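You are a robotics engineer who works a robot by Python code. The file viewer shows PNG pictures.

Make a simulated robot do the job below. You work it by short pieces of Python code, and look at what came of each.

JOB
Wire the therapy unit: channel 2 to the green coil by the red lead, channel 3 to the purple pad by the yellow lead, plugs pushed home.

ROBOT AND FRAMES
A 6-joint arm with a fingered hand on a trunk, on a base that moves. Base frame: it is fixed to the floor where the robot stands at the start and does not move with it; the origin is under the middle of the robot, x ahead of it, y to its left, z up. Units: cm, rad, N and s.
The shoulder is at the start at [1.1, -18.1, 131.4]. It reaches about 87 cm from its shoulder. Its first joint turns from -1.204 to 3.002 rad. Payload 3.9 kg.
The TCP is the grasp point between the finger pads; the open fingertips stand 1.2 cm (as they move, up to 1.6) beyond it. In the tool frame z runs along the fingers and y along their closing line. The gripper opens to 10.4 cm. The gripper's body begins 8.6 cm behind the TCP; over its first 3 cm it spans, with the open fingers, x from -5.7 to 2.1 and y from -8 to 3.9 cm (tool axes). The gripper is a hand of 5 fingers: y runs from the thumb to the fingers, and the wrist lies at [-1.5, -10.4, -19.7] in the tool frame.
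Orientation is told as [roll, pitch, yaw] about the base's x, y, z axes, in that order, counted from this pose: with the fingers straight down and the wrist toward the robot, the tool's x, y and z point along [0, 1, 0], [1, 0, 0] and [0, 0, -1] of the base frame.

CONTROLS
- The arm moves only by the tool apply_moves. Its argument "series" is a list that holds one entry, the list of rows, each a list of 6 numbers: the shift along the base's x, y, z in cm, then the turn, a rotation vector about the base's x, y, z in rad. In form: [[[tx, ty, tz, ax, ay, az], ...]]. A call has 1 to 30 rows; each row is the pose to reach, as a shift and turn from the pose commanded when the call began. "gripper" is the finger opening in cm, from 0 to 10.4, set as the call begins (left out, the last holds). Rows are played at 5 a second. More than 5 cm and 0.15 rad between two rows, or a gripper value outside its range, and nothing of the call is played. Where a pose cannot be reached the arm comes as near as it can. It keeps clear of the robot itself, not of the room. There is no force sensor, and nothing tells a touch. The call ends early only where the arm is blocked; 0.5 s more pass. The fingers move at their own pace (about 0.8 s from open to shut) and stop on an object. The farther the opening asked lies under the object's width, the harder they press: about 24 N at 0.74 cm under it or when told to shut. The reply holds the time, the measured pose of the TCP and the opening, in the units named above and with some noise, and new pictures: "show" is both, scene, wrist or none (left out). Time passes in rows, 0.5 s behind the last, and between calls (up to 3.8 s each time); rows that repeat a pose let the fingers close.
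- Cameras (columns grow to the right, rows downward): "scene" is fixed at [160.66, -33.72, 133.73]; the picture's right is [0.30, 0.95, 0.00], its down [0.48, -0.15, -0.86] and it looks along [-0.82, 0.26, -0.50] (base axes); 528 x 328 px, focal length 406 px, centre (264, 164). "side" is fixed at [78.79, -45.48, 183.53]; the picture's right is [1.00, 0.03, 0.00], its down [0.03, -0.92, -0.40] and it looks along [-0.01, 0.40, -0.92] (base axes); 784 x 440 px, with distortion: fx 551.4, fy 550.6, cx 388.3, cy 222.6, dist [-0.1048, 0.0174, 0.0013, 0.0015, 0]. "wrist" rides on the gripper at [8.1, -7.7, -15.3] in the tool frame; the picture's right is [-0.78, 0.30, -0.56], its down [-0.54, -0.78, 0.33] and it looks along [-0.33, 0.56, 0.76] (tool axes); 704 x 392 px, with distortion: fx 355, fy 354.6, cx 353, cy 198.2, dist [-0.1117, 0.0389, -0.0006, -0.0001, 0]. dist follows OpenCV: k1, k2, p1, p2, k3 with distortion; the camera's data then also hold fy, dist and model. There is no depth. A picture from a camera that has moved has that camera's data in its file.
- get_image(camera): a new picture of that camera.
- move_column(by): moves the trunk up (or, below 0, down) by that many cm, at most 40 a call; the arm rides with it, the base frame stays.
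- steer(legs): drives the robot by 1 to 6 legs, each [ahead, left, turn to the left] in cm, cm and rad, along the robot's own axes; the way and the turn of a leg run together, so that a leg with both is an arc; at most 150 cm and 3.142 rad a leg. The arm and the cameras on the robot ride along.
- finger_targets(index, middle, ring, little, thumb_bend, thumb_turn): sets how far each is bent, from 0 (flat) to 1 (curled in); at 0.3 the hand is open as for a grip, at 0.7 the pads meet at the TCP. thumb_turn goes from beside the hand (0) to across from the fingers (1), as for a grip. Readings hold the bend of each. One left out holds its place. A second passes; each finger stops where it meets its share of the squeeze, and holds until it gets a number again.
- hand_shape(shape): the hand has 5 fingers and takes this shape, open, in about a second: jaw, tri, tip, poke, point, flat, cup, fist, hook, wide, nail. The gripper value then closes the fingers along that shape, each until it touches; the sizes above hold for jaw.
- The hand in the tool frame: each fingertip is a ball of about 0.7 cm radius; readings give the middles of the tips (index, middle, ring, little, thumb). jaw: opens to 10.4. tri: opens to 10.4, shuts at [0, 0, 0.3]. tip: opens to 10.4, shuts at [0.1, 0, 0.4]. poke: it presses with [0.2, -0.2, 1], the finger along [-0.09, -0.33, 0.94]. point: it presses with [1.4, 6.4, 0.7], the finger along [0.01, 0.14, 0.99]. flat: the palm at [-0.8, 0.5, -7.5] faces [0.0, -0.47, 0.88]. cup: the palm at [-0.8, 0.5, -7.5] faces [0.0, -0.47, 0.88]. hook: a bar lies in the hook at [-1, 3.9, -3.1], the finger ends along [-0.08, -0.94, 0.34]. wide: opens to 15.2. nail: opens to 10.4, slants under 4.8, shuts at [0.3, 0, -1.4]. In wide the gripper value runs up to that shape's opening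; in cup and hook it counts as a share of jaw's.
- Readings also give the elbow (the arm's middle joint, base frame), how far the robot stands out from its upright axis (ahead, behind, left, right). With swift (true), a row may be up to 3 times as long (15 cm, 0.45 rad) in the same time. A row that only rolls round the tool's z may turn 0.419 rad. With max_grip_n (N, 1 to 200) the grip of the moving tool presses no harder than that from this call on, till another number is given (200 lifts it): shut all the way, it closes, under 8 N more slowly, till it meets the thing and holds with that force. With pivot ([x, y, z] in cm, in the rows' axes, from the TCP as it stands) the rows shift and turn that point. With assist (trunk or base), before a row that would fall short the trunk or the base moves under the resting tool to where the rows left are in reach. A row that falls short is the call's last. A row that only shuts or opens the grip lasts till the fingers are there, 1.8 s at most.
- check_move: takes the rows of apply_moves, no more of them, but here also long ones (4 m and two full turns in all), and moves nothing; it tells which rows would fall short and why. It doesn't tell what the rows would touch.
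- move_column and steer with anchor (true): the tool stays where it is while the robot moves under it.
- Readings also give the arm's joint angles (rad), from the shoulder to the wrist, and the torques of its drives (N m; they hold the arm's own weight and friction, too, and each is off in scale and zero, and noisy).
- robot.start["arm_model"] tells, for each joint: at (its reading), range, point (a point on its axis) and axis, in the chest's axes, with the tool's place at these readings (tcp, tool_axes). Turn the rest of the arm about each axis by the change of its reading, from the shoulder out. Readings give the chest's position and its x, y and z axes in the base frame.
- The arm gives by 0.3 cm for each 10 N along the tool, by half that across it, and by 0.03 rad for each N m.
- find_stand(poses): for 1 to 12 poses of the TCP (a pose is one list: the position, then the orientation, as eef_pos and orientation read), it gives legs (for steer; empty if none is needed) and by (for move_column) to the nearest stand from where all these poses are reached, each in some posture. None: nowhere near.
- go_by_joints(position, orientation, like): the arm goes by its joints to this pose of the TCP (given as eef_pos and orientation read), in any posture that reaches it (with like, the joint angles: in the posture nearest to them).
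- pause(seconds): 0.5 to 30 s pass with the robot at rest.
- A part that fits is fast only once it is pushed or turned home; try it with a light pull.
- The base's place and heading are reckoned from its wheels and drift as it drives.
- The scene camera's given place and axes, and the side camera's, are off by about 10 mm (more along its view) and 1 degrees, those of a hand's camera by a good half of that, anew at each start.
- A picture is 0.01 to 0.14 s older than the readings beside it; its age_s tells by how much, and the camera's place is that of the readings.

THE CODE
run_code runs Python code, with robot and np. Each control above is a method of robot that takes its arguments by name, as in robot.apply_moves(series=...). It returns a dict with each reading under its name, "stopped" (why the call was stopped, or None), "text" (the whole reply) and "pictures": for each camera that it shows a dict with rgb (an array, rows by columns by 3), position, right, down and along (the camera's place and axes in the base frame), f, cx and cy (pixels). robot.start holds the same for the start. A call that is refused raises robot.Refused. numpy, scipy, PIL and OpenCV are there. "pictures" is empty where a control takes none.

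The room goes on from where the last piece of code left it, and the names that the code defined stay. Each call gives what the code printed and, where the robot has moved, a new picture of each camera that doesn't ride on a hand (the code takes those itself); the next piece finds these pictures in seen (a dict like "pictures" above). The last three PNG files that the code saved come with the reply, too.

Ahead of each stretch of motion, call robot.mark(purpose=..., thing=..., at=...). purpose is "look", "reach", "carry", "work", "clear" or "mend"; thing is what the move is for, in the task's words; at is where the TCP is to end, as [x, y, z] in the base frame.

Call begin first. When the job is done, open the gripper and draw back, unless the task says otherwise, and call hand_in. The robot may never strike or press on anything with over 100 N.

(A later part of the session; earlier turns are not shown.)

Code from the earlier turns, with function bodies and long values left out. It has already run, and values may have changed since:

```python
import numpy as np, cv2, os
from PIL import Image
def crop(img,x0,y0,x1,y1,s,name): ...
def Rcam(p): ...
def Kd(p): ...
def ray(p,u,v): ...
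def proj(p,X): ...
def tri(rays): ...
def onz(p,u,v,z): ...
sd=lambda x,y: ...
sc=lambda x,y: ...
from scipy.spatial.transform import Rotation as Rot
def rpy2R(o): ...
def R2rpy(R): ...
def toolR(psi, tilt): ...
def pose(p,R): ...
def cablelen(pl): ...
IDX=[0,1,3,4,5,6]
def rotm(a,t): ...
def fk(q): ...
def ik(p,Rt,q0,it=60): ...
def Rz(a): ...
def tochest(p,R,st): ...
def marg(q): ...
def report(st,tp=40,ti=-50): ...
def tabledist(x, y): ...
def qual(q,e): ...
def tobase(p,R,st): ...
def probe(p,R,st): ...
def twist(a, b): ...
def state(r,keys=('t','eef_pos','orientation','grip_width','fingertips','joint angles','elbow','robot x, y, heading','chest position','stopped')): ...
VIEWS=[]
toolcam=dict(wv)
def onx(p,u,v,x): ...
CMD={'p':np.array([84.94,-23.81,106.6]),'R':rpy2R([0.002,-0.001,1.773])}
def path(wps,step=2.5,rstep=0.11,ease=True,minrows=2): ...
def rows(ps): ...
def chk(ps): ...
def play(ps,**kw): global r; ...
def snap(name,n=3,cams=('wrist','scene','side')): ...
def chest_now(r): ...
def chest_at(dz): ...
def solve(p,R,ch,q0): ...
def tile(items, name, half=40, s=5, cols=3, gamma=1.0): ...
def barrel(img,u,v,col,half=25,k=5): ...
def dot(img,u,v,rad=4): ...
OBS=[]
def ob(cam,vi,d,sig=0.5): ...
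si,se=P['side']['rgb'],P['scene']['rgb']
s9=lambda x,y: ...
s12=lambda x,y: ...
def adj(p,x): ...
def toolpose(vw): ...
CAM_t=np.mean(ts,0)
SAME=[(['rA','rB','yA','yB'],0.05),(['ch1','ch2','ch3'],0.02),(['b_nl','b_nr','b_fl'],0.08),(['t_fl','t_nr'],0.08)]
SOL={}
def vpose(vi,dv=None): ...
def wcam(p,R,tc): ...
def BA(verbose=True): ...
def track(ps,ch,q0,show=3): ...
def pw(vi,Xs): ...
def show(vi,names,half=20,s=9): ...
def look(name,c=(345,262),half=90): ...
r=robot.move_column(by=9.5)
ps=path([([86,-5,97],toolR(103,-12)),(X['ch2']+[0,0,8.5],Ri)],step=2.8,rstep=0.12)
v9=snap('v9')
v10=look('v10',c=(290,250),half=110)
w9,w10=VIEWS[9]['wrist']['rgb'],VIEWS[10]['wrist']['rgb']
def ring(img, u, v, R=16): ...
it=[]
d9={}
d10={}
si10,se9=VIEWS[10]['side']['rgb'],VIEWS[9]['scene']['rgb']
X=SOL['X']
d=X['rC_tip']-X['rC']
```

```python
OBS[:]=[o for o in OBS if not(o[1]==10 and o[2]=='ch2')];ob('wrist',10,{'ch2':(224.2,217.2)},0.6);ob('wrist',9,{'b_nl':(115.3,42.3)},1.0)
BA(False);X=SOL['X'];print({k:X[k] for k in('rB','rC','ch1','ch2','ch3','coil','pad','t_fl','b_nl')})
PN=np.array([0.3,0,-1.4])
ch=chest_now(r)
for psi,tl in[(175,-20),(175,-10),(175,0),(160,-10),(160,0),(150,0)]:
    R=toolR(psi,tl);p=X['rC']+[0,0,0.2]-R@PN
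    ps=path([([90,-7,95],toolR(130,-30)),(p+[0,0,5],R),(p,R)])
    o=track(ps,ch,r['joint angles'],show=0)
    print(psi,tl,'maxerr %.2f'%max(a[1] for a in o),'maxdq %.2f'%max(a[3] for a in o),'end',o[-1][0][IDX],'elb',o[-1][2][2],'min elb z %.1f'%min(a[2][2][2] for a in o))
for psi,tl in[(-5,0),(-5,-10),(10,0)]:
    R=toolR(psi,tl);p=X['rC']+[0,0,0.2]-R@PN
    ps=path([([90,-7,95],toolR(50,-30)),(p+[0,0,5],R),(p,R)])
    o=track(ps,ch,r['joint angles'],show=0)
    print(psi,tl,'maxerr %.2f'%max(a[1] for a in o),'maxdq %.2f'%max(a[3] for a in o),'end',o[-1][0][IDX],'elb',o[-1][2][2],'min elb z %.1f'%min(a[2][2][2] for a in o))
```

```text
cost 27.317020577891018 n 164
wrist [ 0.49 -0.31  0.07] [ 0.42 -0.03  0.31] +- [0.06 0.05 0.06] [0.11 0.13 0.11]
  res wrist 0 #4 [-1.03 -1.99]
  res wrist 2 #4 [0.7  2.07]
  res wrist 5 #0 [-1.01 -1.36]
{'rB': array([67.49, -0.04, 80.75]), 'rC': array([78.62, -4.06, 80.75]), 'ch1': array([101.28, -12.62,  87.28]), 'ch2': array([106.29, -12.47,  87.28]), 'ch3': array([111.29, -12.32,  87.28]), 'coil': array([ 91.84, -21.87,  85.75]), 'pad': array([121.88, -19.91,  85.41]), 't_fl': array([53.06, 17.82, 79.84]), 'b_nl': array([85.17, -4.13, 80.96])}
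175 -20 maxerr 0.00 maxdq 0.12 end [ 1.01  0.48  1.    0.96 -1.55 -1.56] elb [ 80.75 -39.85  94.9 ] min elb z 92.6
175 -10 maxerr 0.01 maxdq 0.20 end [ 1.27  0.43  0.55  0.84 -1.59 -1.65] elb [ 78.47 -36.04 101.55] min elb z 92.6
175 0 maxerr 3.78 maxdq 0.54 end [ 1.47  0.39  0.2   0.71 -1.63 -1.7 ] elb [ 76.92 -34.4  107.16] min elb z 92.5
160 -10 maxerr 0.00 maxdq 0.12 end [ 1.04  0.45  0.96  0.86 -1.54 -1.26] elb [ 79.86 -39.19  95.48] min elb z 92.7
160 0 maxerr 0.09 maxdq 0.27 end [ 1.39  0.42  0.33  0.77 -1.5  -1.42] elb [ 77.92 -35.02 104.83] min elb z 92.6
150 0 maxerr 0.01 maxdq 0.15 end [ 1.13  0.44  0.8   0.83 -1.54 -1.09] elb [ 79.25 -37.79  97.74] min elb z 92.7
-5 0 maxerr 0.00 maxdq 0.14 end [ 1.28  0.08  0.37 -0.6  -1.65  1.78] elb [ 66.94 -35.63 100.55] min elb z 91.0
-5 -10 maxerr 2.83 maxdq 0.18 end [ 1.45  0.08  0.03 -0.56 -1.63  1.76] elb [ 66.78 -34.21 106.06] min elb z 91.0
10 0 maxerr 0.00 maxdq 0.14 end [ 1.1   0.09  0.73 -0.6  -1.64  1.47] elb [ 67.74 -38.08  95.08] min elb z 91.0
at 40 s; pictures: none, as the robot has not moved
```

```python
Rg=toolR(175,-18);pg=X['rC']+[0,0,0.2]-Rg@PN;print(pg)
robot.mark(purpose='mend',thing='red lead',at=[float(a) for a in pg])
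r=robot.hand_shape(shape='nail');print(r['fingertips'],r['bend'],r['grip_width'])
ps=path([([92,-8,94],toolR(128,-36)),(pg+[0,0,5],Rg)],step=2.8,rstep=0.12);t=chk(ps)
if 'every row' in t:
    play(ps[:5],gripper=2.4);v11=look('v11');os.rename('a.png','a0.png');os.rename('b.png','b0.png')
    play(ps[5:]);print(r['fingertips']);v12=look('v12',c=(345,240),half=110)
    Image.fromarray(np.vstack([np.array(Image.open('b0.png')),np.array(Image.open('b.png'))])).save('b.png')
    Image.open('a0.png').save('a0.png')
```

```text
[78.68 -3.35 79.71]
[[0.09, 5.59, 0.27], [-0.96, -0.49, -4.72], [-2.53, -0.73, -5.67], [-3.66, -0.78, -6.24], [0.05, -5.63, 0.22]] [0.33, 0.93, 0.95, 0.96, 0.34, 0.99] 9.13
16 rows: every row is in reach
t 42.1 pos [96.54 -9.71 95.03] err [ 0.06 -0.23  0.17] rot err [ 0.24 -0.1   0.17] grip 2.77 stopped None
  q [0.574, 0.843, 0.0, 1.812, 0.398, -1.384, -0.438] tq [9.68, 16.23, 0.09, 4.72, -0.6, 0.99, 0.01] elbow [92.87, -50.04, 93.15] chest [54.19, -74.14, 112.09]
  tips [0.26, 2.01, -1.4] [0.25, -2.26, -1.56] bend [0.71, 0.93, 0.95, 0.96, 0.5, 1.0]
view 11 tips [[ 94.61  -8.58  95.8 ]
 [ 96.43 -12.44  96.01]]
t 44.9 pos [78.59 -3.54 84.86] err [-0.09 -0.19  0.15] rot err [ 0.16 -0.07  0.15] grip 2.48 stopped None
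  q [1.07, 0.489, 0.0, 1.072, 0.955, -1.676, -1.459] tq [15.13, 8.36, 0.19, 7.31, 0.25, 0.6, -0.09] elbow [80.92, -38.85, 96.66] chest [54.13, -74.07, 112.09]
  tips [0.38, 1.97, -1.4] [0.11, -1.98, -1.47] bend [0.72, 0.93, 0.95, 0.96, 0.5, 1.0]
[[0.38, 1.97, -1.4], [-0.96, -0.49, -4.72], [-2.53, -0.73, -5.67], [-3.66, -0.78, -6.24], [0.11, -1.98, -1.47]]
view 12 tips [[76.69 -4.11 86.12]
 [80.64 -4.2  86.28]]
at 45 s; pictures: scene, side, a.png, b.png, a0.png
```

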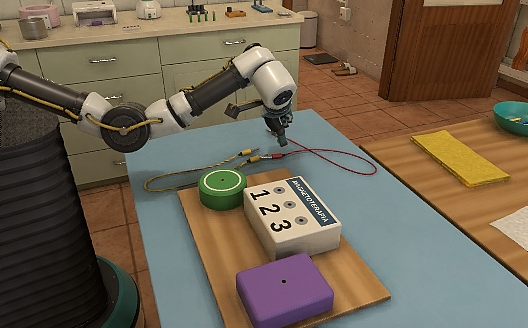

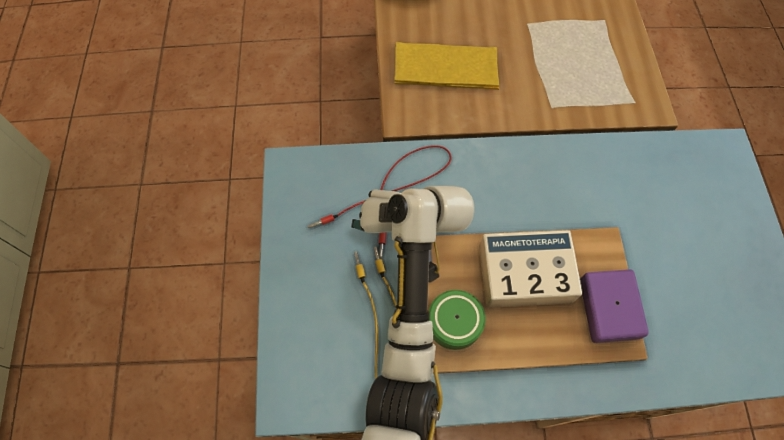

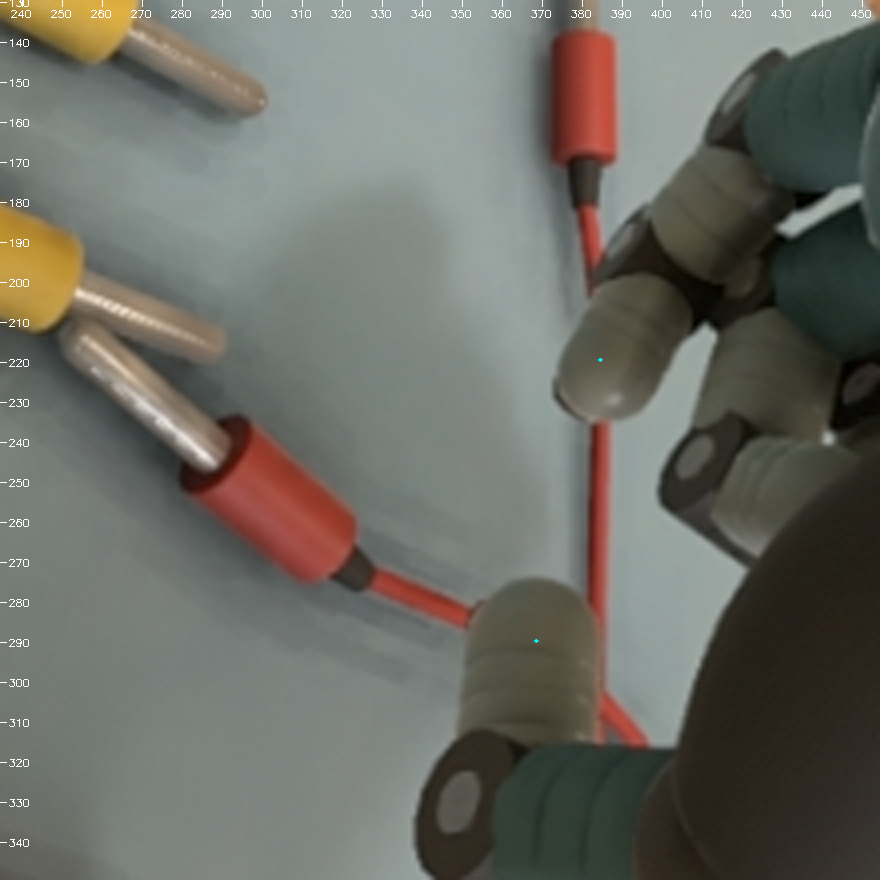

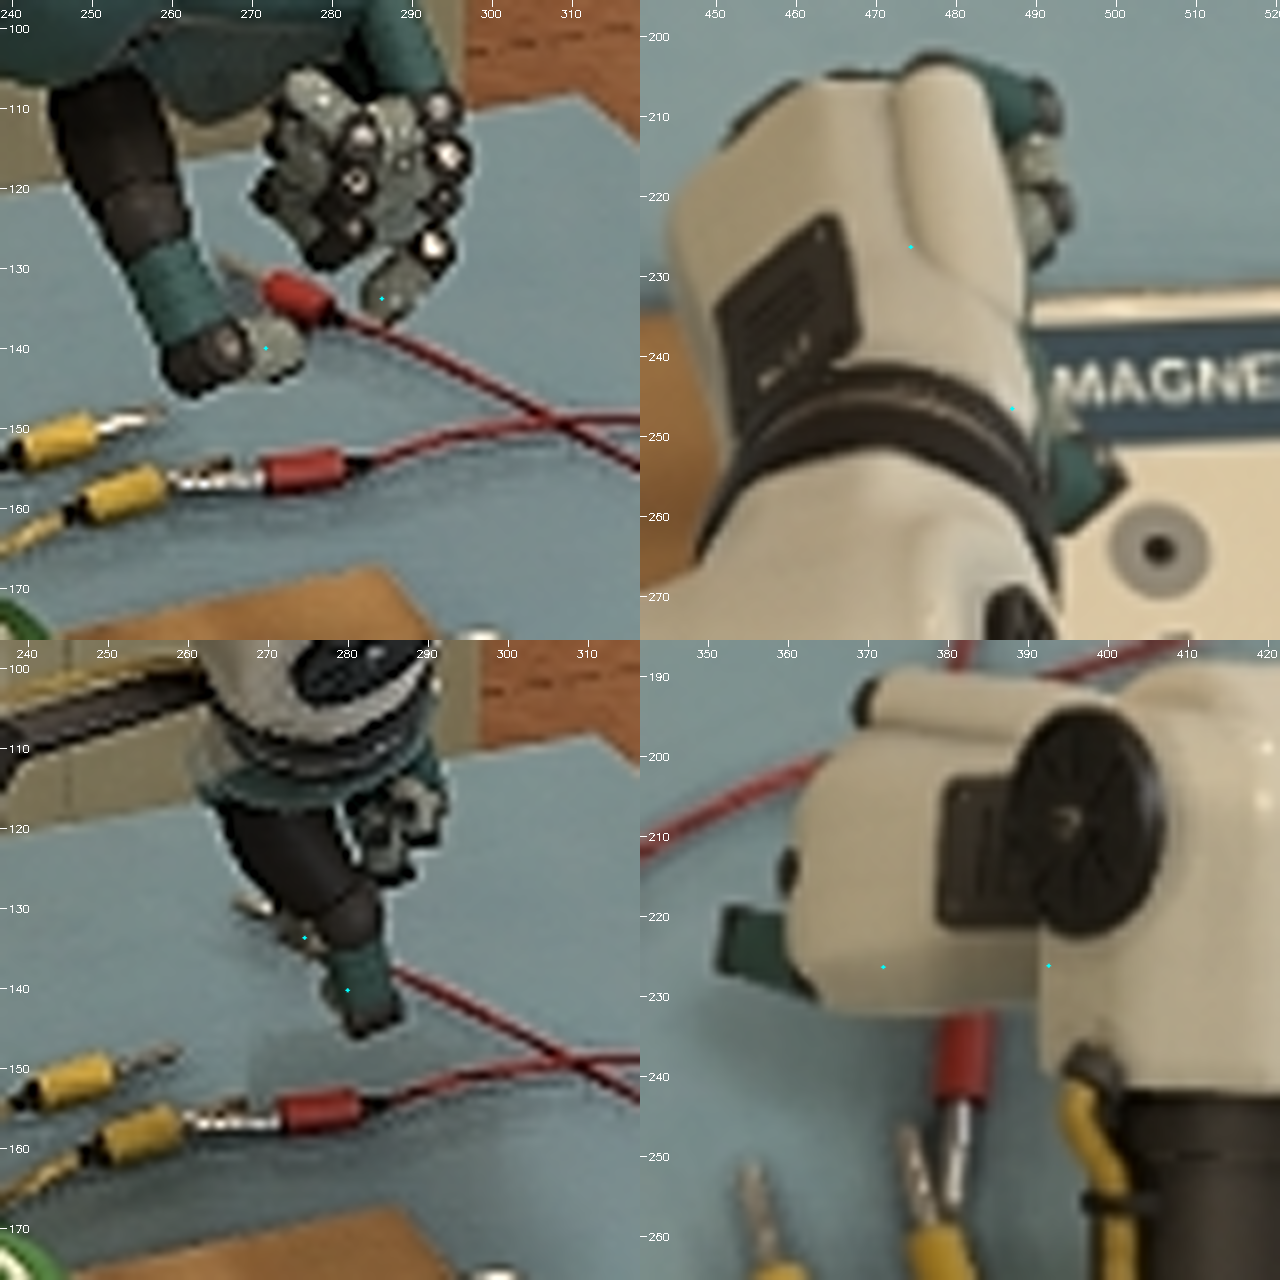

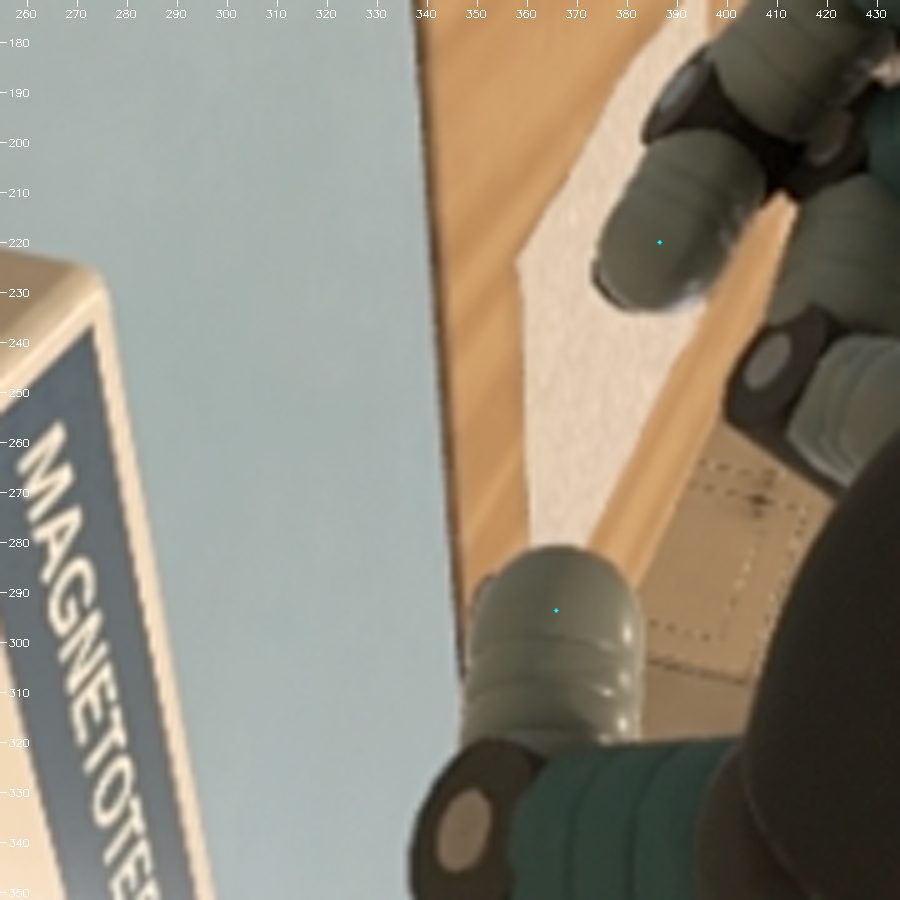

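```python
w12=v12['wrist']['rgb']
ob('wrist',12,{'rC':barrel(w12,303,256,'r',half=45,k=9),'rB':barrel(w12,380,154,'r',half=35,k=7),'rC_tip':(255,214.8),'yA_tip':(297.2,154.3)},0.6)
BA(False);X=SOL['X'];d=X['rC_tip']-X['rC'];az=np.degrees(np.arctan2(d[1],d[0]))%360;print(X['rC'],az,np.linalg.norm(d))
PN=np.array([0.25,0,-1.43])
Rg=toolR(az-90,-18);pg=X['rC']+[0,0,0.1]-Rg@PN;print(pg)
robot.mark(purpose='mend',thing='red lead',at=[float(a) for a in pg])
play(path([(pg+[0,0,2],Rg),(pg,Rg)],step=1.0))
v13=look('v13',c=(365,250))
```

```text
cost 29.54104602851489 n 172
wrist [ 0.49 -0.32  0.07] [ 0.43 -0.01  0.29] +- [0.05 0.05 0.06] [0.11 0.12 0.11]
  res wrist 0 #4 [-0.86 -2.13]
  res wrist 2 #4 [0.84 1.95]
  res wrist 5 #0 [-0.89 -1.47]
[78.66 -4.08 80.8 ] 263.7741352537781 4.112660098852443
[78.73 -3.41 79.62]
t 47.1 pos [78.74 -3.61 79.67] err [ 0.01 -0.2   0.05] rot err [-0.14 -0.1   0.46] grip 2.48 stopped None
  q [1.009, 0.471, 0.0, 1.016, 0.946, -1.576, -1.513] tq [14.51, 8.07, 0.15, 7.37, 0.28, 0.54, -0.06] elbow [80.72, -39.84, 94.75] chest [54.12, -74.06, 112.09]
  tips [0.38, 1.97, -1.4] [0.11, -1.98, -1.47] bend [0.72, 0.93, 0.95, 0.96, 0.5, 1.0]
view 13 tips [[76.66 -4.16 81.2 ]
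 [80.61 -4.33 81.36]]
at 47 s; pictures: scene, side, a.png, b.png
```

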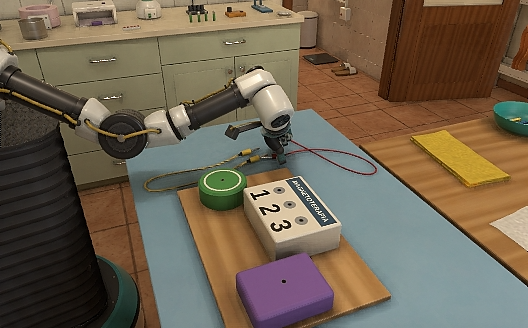

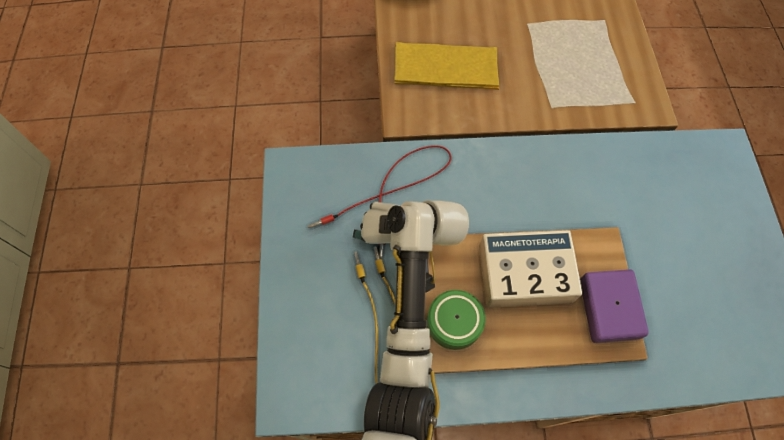

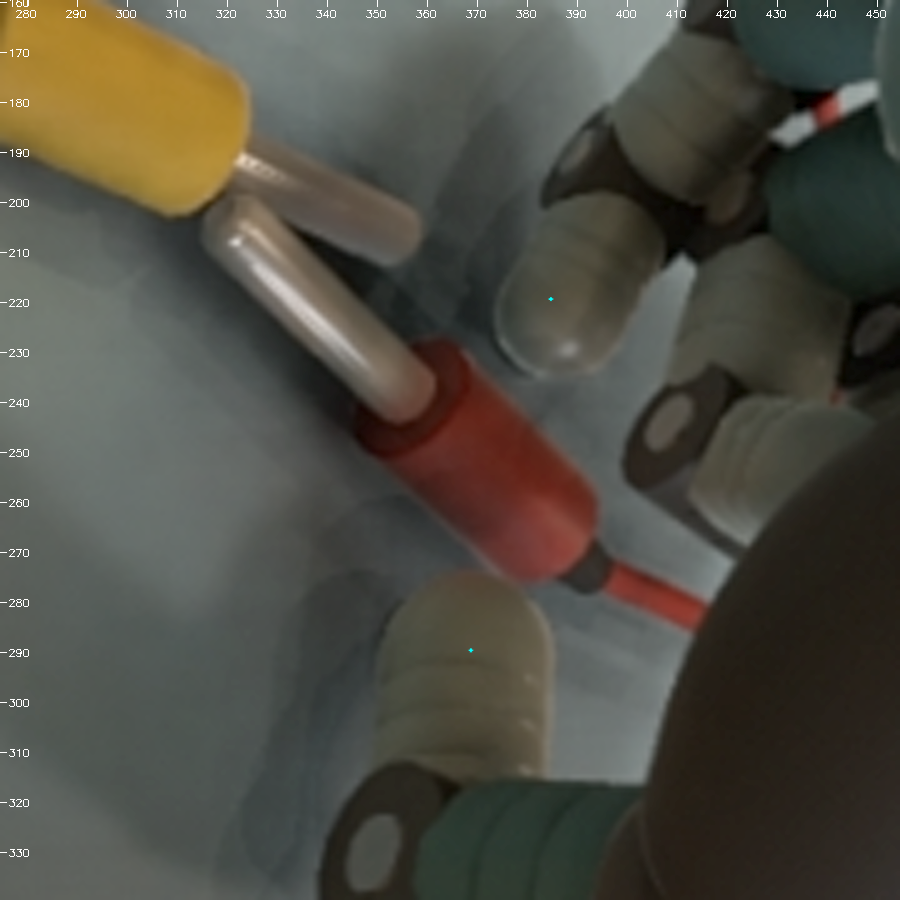

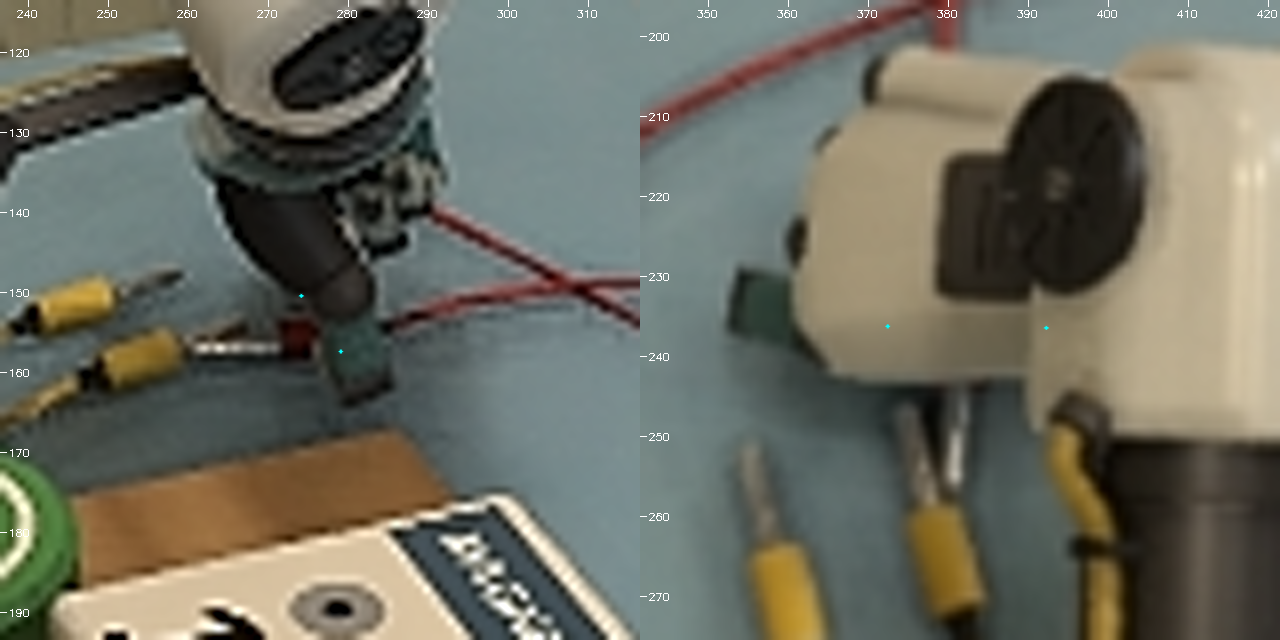

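```python
for i,vw in enumerate(VIEWS):
    p,R=toolpose(vw);pe=np.array(vw['r']['eef_pos']);Re=rpy2R(vw['r']['orientation'])
    c,Rc_=chest_now(vw['r']);x,Rf,_,_=fk(np.array(vw['r']['joint angles']));x=Rc_@x+c
    print(i,'cam-eef',p-pe,np.degrees(Rot.from_matrix(R@Re.T).as_rotvec()),'cam-cmd',p-vw['cmd'][0],'eef-cmd',pe-vw['cmd'][0],'fk-eef',x-pe,'dv',SOL['dv'].get(i,np.zeros(3))[:3])
print(CAM_t)
```

```text
0 cam-eef [ 0.01  0.04 -0.02] [-0.08  0.02 -0.  ] cam-cmd [-0.02  0.03 -0.01] eef-cmd [-0.03 -0.01  0.01] fk-eef [-0.47 -0.12  0.15] dv [0.03 0.02 0.  ]
1 cam-eef [0.11 0.1  0.02] [ 0.05 -0.05  0.04] cam-cmd [-0.04  0.28  0.14] eef-cmd [-0.15  0.18  0.12] fk-eef [-0.34 -0.1   0.19] dv [-0.04 -0.01  0.01]
2 cam-eef [-0.11 -0.14  0.  ] [ 0.03  0.05 -0.06] cam-cmd [-0.11 -0.14  0.  ] eef-cmd [0. 0. 0.] fk-eef [-0.55 -0.15  0.22] dv [0.06 0.08 0.03]
3 cam-eef [-0.02 -0.02  0.04] [ 0.03 -0.19  0.04] cam-cmd [ 0.06  0.27 -0.15] eef-cmd [ 0.07  0.29 -0.19] fk-eef [-0.48 -0.32  0.22] dv [-0.01 -0.03  0.  ]
4 cam-eef [0.11 0.03 0.14] [ 0.22 -0.11  0.09] cam-cmd [0.11 0.03 0.14] eef-cmd [0. 0. 0.] fk-eef [-0.5  -0.1   0.24] dv [ 0.02 -0.01 -0.02]
5 cam-eef [0.22 0.11 0.08] [ 0.12 -0.18 -0.02] cam-cmd [0.17 0.29 0.1 ] eef-cmd [-0.05  0.18  0.02] fk-eef [-0.43 -0.07  0.2 ] dv [-0.07 -0.02  0.01]
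6 cam-eef [0.05 0.   0.16] [ 0.21  0.08 -0.03] cam-cmd [0.03 0.24 0.14] eef-cmd [-0.01  0.23 -0.02] fk-eef [-0.43 -0.12  0.26] dv [0. 0. 0.]
7 cam-eef [0.01 0.03 0.04] [ 0.02 -0.01  0.13] cam-cmd [-0.05  0.04 -0.27] eef-cmd [-0.06  0.   -0.31] fk-eef [-0.5  -0.08  0.13] dv [0. 0. 0.]
8 cam-eef [0.04 0.06 0.14] [ 0.14 -0.19 -0.06] cam-cmd [0.04 0.06 0.14] eef-cmd [0. 0. 0.] fk-eef [-0.53 -0.03  0.39] dv [0. 0. 0.]
9 cam-eef [-0.03  0.11 -0.05] [-0.02  0.06 -0.13] cam-cmd [-0.04  0.06  0.42] eef-cmd [-0.01 -0.06  0.46] fk-eef [-0.44 -0.12  0.23] dv [-0.02 -0.02 -0.01]
10 cam-eef [-0.13  0.02  0.11] [ 0.03 -0.06  0.08] cam-cmd [-0.16 -0.13  0.28] eef-cmd [-0.04 -0.15  0.17] fk-eef [-0.44 -0.13  0.28] dv [ 0.   -0.01 -0.01]
11 cam-eef [-0.   -0.17 -0.04] [0.01 0.02 0.07] cam-cmd [ 0.06 -0.4   0.13] eef-cmd [ 0.06 -0.23  0.17] fk-eef [-0.54 -0.24  0.22] dv [0. 0. 0.]
12 cam-eef [0.13 0.06 0.05] [0.02 0.   0.1 ] cam-cmd [ 0.04 -0.13  0.2 ] eef-cmd [-0.09 -0.19  0.15] fk-eef [-0.26 -0.12  0.28] dv [ 0.02  0.01 -0.02]
13 cam-eef [-0.04  0.04  0.32] [ 0.11 -0.   -0.13] cam-cmd [-0.03 -0.16  0.37] eef-cmd [ 0.01 -0.2   0.05] fk-eef [-0.59 -0.08  0.33] dv [0. 0. 0.]
[  8.12  -7.67 -15.22]
at 47 s; pictures: none, as the robot has not moved
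```

```python
Rs=[Rcam(vw['wrist'])@rpy2R(vw['r']['orientation']) for vw in VIEWS];U,_,Vt=np.linalg.svd(np.mean(Rs,0));CAM_R=U@Vt
CAM_t=np.mean([toolpose(vw)[1].T@(vw['wrist']['position']-vw['r']['eef_pos']) for vw in VIEWS],0);print(CAM_t)
toolcam.update(position=CAM_t,right=CAM_R[0],down=CAM_R[1],along=CAM_R[2])
toolpose_cam=toolpose
def fkpose(rr):
    c,Rc_=chest_now(rr);x,Rf,_,_=fk(np.array(rr['joint angles']));U,_,Vt=np.linalg.svd(Rc_@Rf);return Rc_@x+c,U@Vt
FKOFF=np.mean([fkpose(vw['r'])[0]-(np.array(vw['r']['eef_pos'])+toolpose_cam(vw)[0])/2 for vw in VIEWS],0);print(FKOFF)
def toolpose(vw):
    if 'tp' not in vw:
        p,R=toolpose_cam(vw);pe=np.array(vw['r']['eef_pos']);Re=rpy2R(vw['r']['orientation'])
        vw['tp']=(0.35*p+0.4*pe+0.25*(fkpose(vw['r'])[0]-FKOFF),Rot.from_matrix([R,Re]).mean().as_matrix())
    return vw['tp']
BA(False);X=SOL['X'];print({k:X[k] for k in('rB','rC','ch2','coil','t_fl')})
p,R=vpose(13);print(np.array(r['fingertips'])[[0,4]]@R.T+p)
robot.mark(purpose='mend',thing='red lead',at=[float(a) for a in pg])
p0=CMD['p'].copy()
play([(p0+[0,0.08,-0.3],Rg),(p0+[0,0.15,-0.55],Rg)])
v14=snap('v14',cams=('wrist',));p,R=vpose(14);print(np.array(r['fingertips'])[[0,4]]@R.T+p)
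play([(CMD['p'],Rg)],gripper=0,max_grip_n=5)
v15=look('v15',c=(365,250))
tile([(VIEWS[i]['wrist']['rgb'],(368,255)) for i in(13,14,15)],'a.png',half=60,s=4,cols=3,gamma=0.6)
```

```text
[  8.12  -7.68 -15.3 ]
[-0.47 -0.13  0.24]
cost 25.11851002349044 n 172
wrist [ 0.48 -0.33  0.09] [0.4  0.12 0.24] +- [0.05 0.05 0.06] [0.11 0.12 0.11]
  res wrist 0 #4 [-0.97 -2.43]
  res wrist 2 #4 [0.71 1.89]
  res wrist 5 #0 [-1.01 -1.33]
{'rB': array([67.43, -0.14, 80.78]), 'rC': array([78.62, -4.13, 80.77]), 'ch2': array([106.25, -12.55,  87.27]), 'coil': array([ 91.8 , -21.93,  85.74]), 't_fl': array([52.97, 17.77, 79.8 ])}
[[76.65 -4.16 80.99]
 [80.61 -4.33 81.14]]
t 47.9 pos [78.53 -3.44 79.47] err [-0.2  -0.18  0.4 ] rot err [0.05 0.05 0.41] grip 2.54 stopped None
  q [1.012, 0.468, 0.0, 0.997, 0.942, -1.566, -1.527] tq [13.71, 8.0, 0.19, 5.84, 0.02, 0.37, -0.12] elbow [80.59, -39.5, 95.31] chest [54.07, -74.06, 112.22]
  tips [0.14, 1.83, -1.45] [0.11, -1.98, -1.47] bend [0.72, 0.93, 0.95, 0.96, 0.5, 1.0]
[[76.66 -3.85 80.77]
 [80.46 -4.21 80.8 ]]
t 48.7 pos [78.51 -3.33 79.43] err [-0.22 -0.07  0.36] rot err [0.06 0.11 0.4 ] grip 1.53 stopped None
  q [1.018, 0.466, 0.0, 0.988, 0.942, -1.564, -1.531] tq [12.65, 9.15, 0.1, 5.23, -0.33, 0.12, -0.1] elbow [80.64, -39.75, 95.15] chest [54.04, -74.08, 112.22]
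  tips [0.31, 1.33, -1.42] [0.23, -1.44, -1.51] bend [0.74, 0.93, 0.95, 0.96, 0.5, 1.0]
view 15 tips [[77.12 -3.95 80.74]
 [79.89 -4.18 80.84]]
at 49 s; pictures: scene, side, b.png, a.png
```

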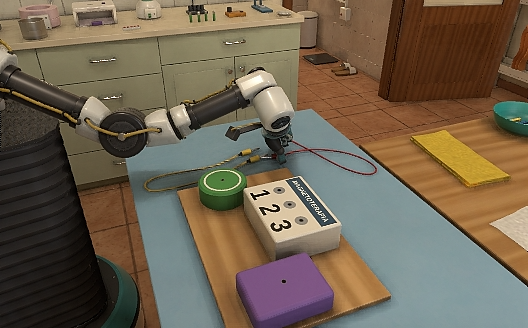

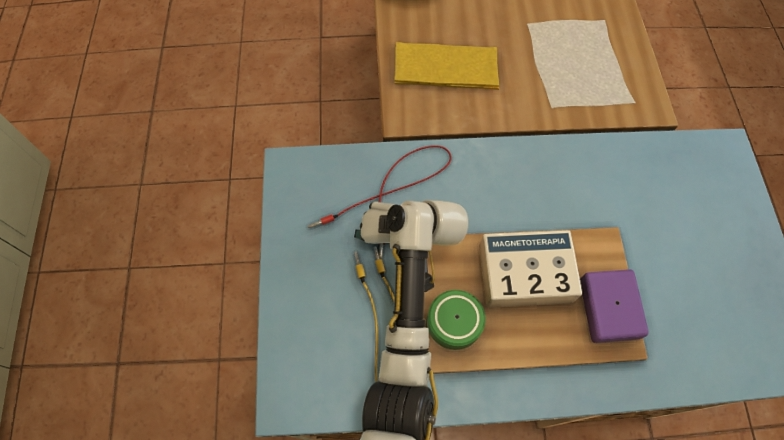

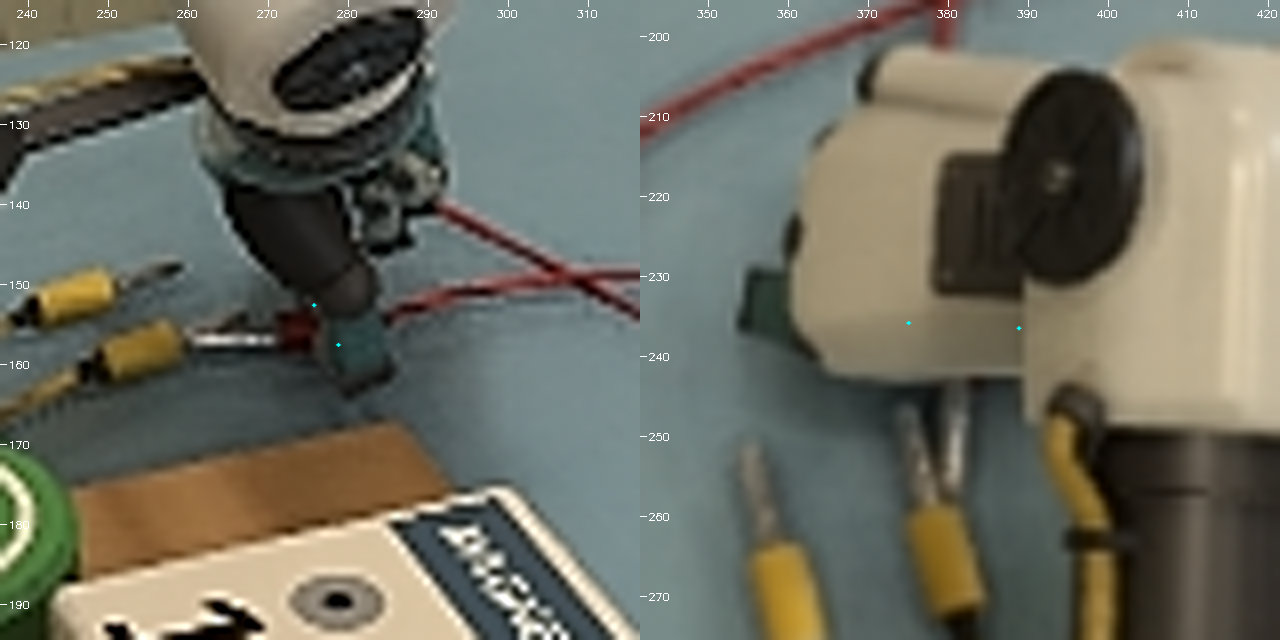

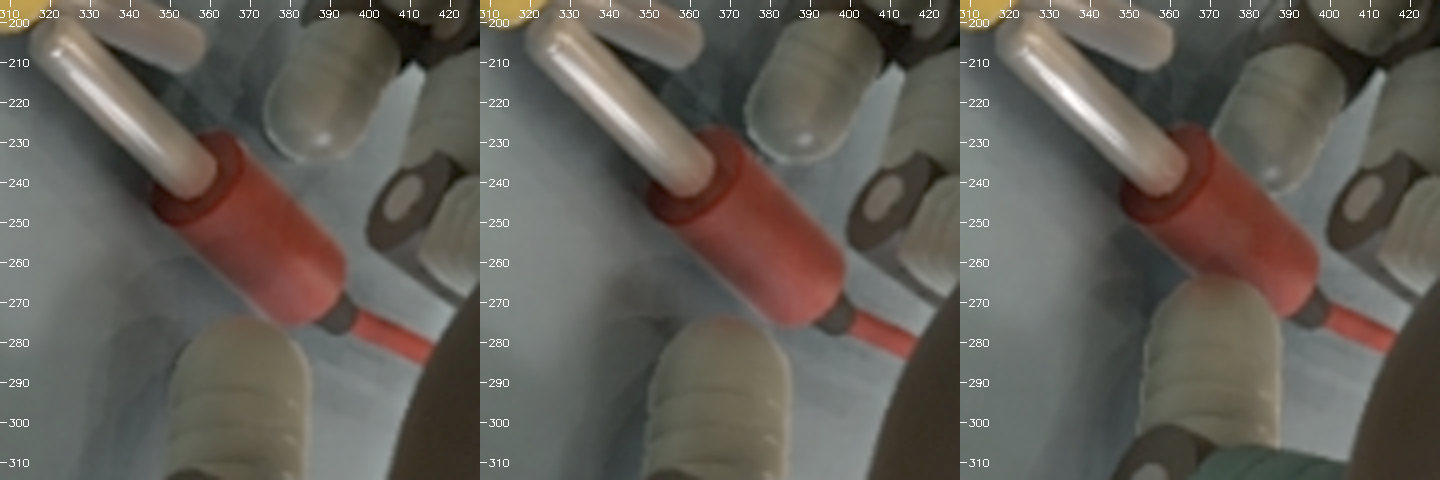

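```python
robot.mark(purpose='mend',thing='red lead',at=[77,-2,81])
c0=CMD['p']+Rg@PN
R2=toolR(106,-18);c2=np.array([77.0,-2.2,c0[2]+2.2])
ps=[(CMD['p']+[0,0,0.8],Rg),(CMD['p']+[0,0,1.6],Rg),(CMD['p']+[0,0,2.3],Rg)]
for f in np.linspace(0,1,11)[1:]:
    R=toolR((az-90)*(1-f)+106*f,-18);ps.append(((c0+[0,0,2.3])*(1-f)+c2*f-R@PN,R))
o=track(ps,chest_now(r),r['joint angles'],show=4)
if min(a[2][2][2] for a in o)>87 or True:
    t=chk(ps)
```

```text
0 [78.73 -3.26 79.87] e0.0 [ 1.03  0.47  0.96  0.94 -1.56 -1.54] dq0.03 elb [ 80.35 -39.31  95.68] w [88.6  -9.06 99.09]
   4 [78.56 -2.95 81.35] e0.0 [ 0.94  0.47  1.17  0.86 -1.48 -1.24] dq0.14 elb [ 80.53 -40.91  93.34] w [ 86.8  -10.88 100.57]
   8 [78.16 -2.43 81.31] e0.0 [ 0.84  0.37  1.33  0.49 -1.36 -0.73] dq0.12 elb [ 77.93 -42.56  90.15] w [ 81.88 -13.25 100.53]
  12 [77.65 -2.01 81.27] e0.0 [ 0.86  0.23  1.29  0.03 -1.32 -0.27] dq0.12 elb [ 73.19 -42.24  89.41] w [ 76.04 -13.34 100.49]
13 rows: every row is in reach
at 49 s; pictures: scene, side
```

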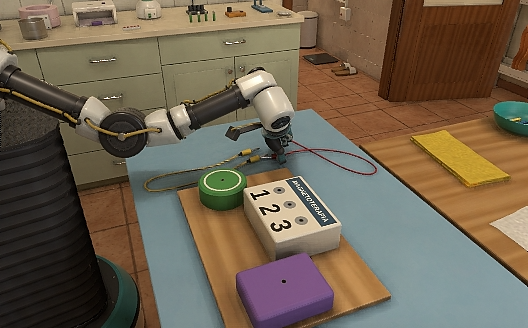

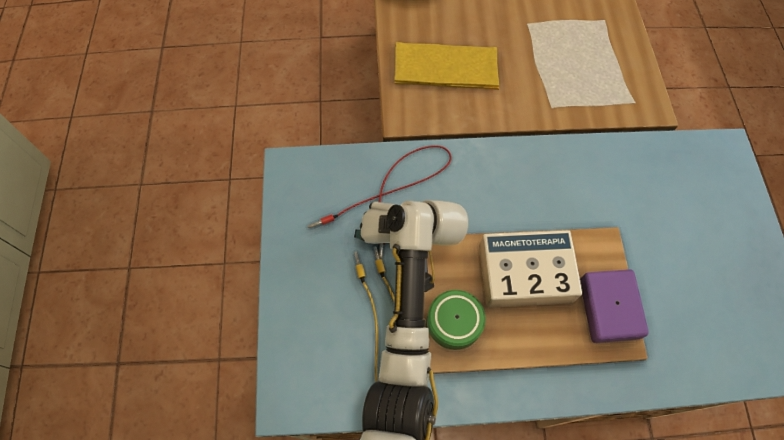

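```python
robot.mark(purpose='mend',thing='red lead',at=[77,-2,81])
play(ps)
v16=look('v16',c=(365,250))
tile([(VIEWS[i]['wrist']['rgb'],(365,245)) for i in(15,16)],'a.png',half=65,s=5,cols=2,gamma=0.6)
```

```text
t 52.1 pos [77.58 -2.21 81.43] err [-0.07 -0.2   0.16] rot err [ 0.06 -0.21  0.11] grip 0.75 stopped None
  q [0.852, 0.22, 0.0, 1.312, 0.016, -1.337, -0.271] tq [14.26, 5.11, 0.13, 7.69, -0.58, 0.9, -0.11] elbow [73.12, -42.47, 89.44] chest [54.04, -74.02, 112.22]
  tips [0.39, 0.69, -1.31] [0.24, -1.49, -1.49] bend [0.75, 1.0, 1.0, 1.0, 0.5, 1.0]
view 16 tips [[76.73 -1.74 82.55]
 [77.42 -3.81 82.77]]
at 52 s; pictures: scene, side, b.png, a.png
```

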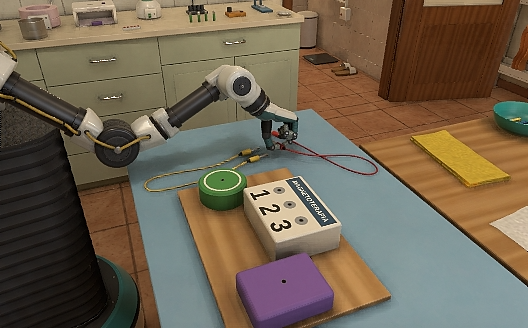

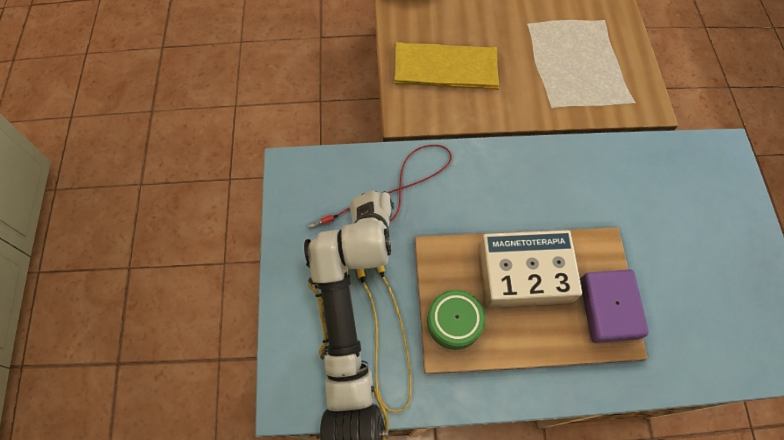

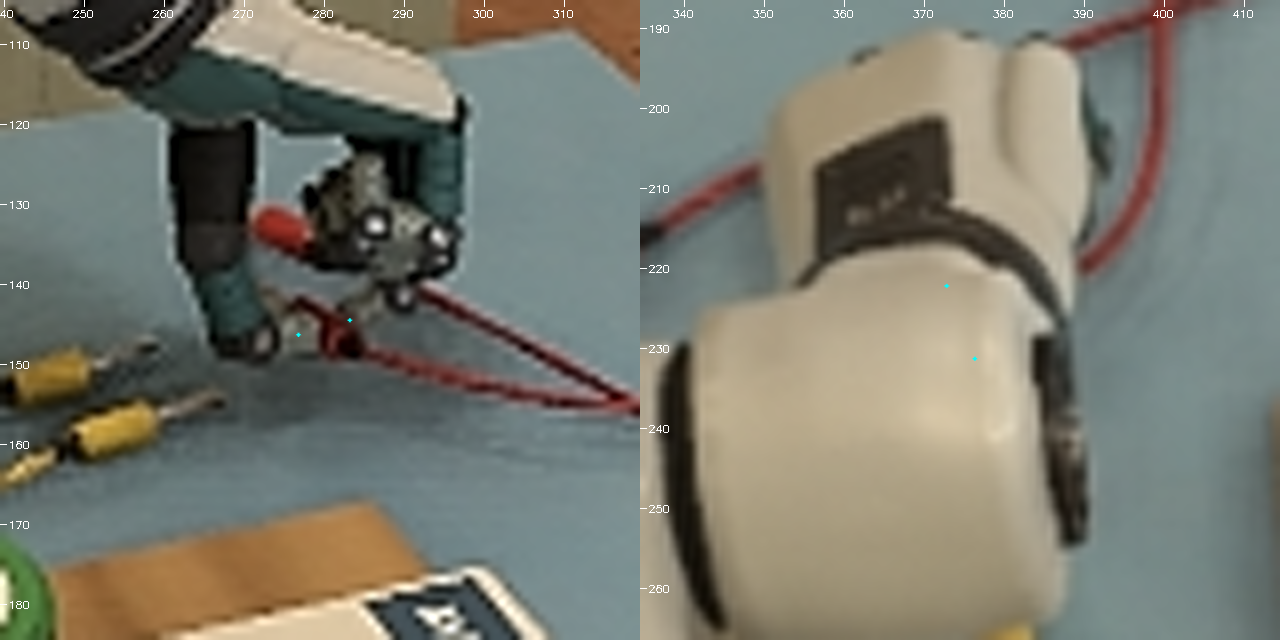

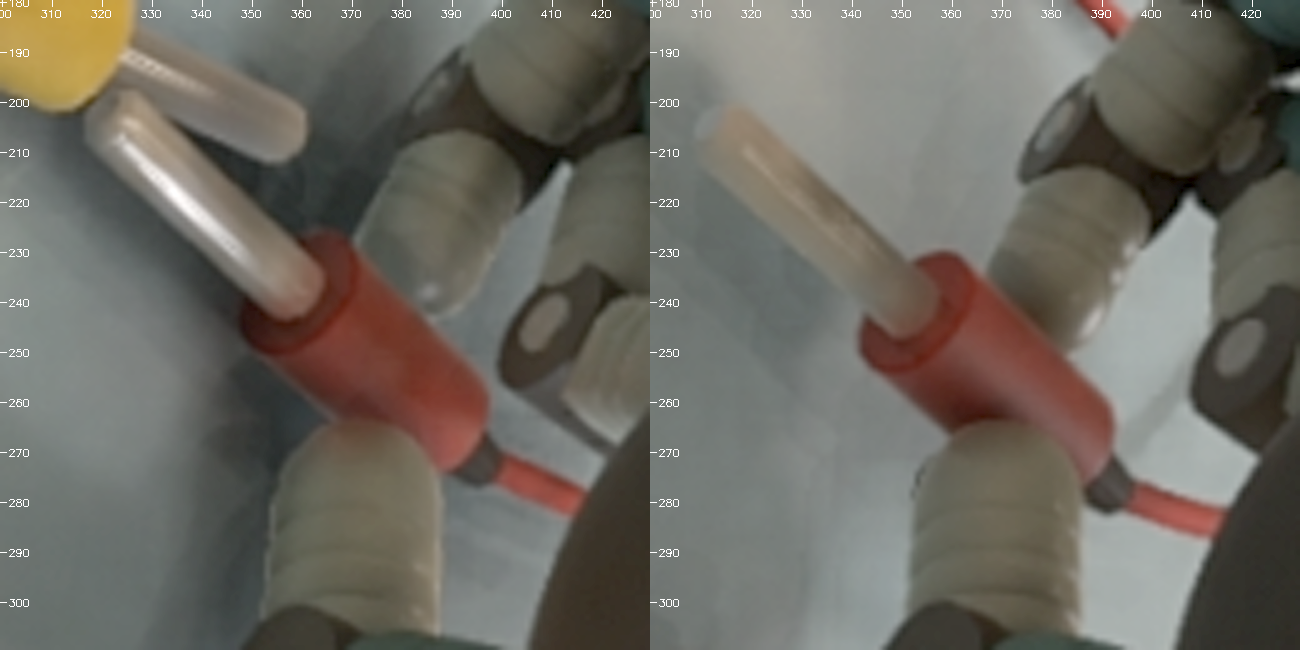

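```python
robot.mark(purpose='mend',thing='red lead',at=[77,-2,79.6])
p0=CMD['p'].copy()
play([(p0+[0,0,-0.8],R2),(p0+[0,0,-1.5],R2),(p0+[0,0,-1.9],R2)])
v17=snap('v17')
c=CMD['p']+R2@PN
TILT=22
ps=[(CMD['p'],R2),(CMD['p']+[0,0,0.1],R2)]
for f in np.linspace(0,1,8)[1:]:
    R=toolR(108,-18+f*(TILT+18));ps.append((c+[0,0,0.3+0.7*min(1,2*f)]-R@PN,R))
play(ps,gripper=2.4)
v18=look('v18',c=(355,250))
tile([(VIEWS[i]['wrist']['rgb'],(355,255)) for i in(17,18)],'a.png',half=75,s=5,cols=2,gamma=0.6)
```

```text
t 53.0 pos [77.74 -2.11 79.65] err [ 0.09 -0.1   0.28] rot err [ 0.06 -0.21  0.11] grip 0.75 stopped None
  q [0.829, 0.216, 0.0, 1.29, 0.014, -1.292, -0.265] tq [13.65, 5.86, 0.15, 6.44, -0.26, 0.7, -0.06] elbow [73.25, -42.94, 88.7] chest [54.03, -74.05, 112.22]
  tips [0.39, 0.69, -1.31] [0.21, -1.57, -1.5] bend [0.75, 1.0, 1.0, 1.0, 0.5, 1.0]
t 56.0 pos [76.64 -2.39 80.42] err [-0.07 -0.1   0.19] rot err [-0.03  0.29 -0.11] grip 2.41 stopped None
  q [0.983, 0.461, 0.0, 1.023, 0.843, -1.375, -0.19] tq [14.4, 9.51, 0.14, 7.74, 0.08, 0.77, -0.05] elbow [80.24, -39.9, 93.95] chest [54.19, -73.95, 112.08]
  tips [0.18, 1.99, -1.31] [0.19, -2.06, -1.57] bend [0.71, 0.93, 0.95, 0.96, 0.5, 1.0]
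view 18 tips [[76.39 -0.39 81.74]
 [77.72 -4.22 81.98]]
at 56 s; pictures: scene, side, b.png, a.png
```

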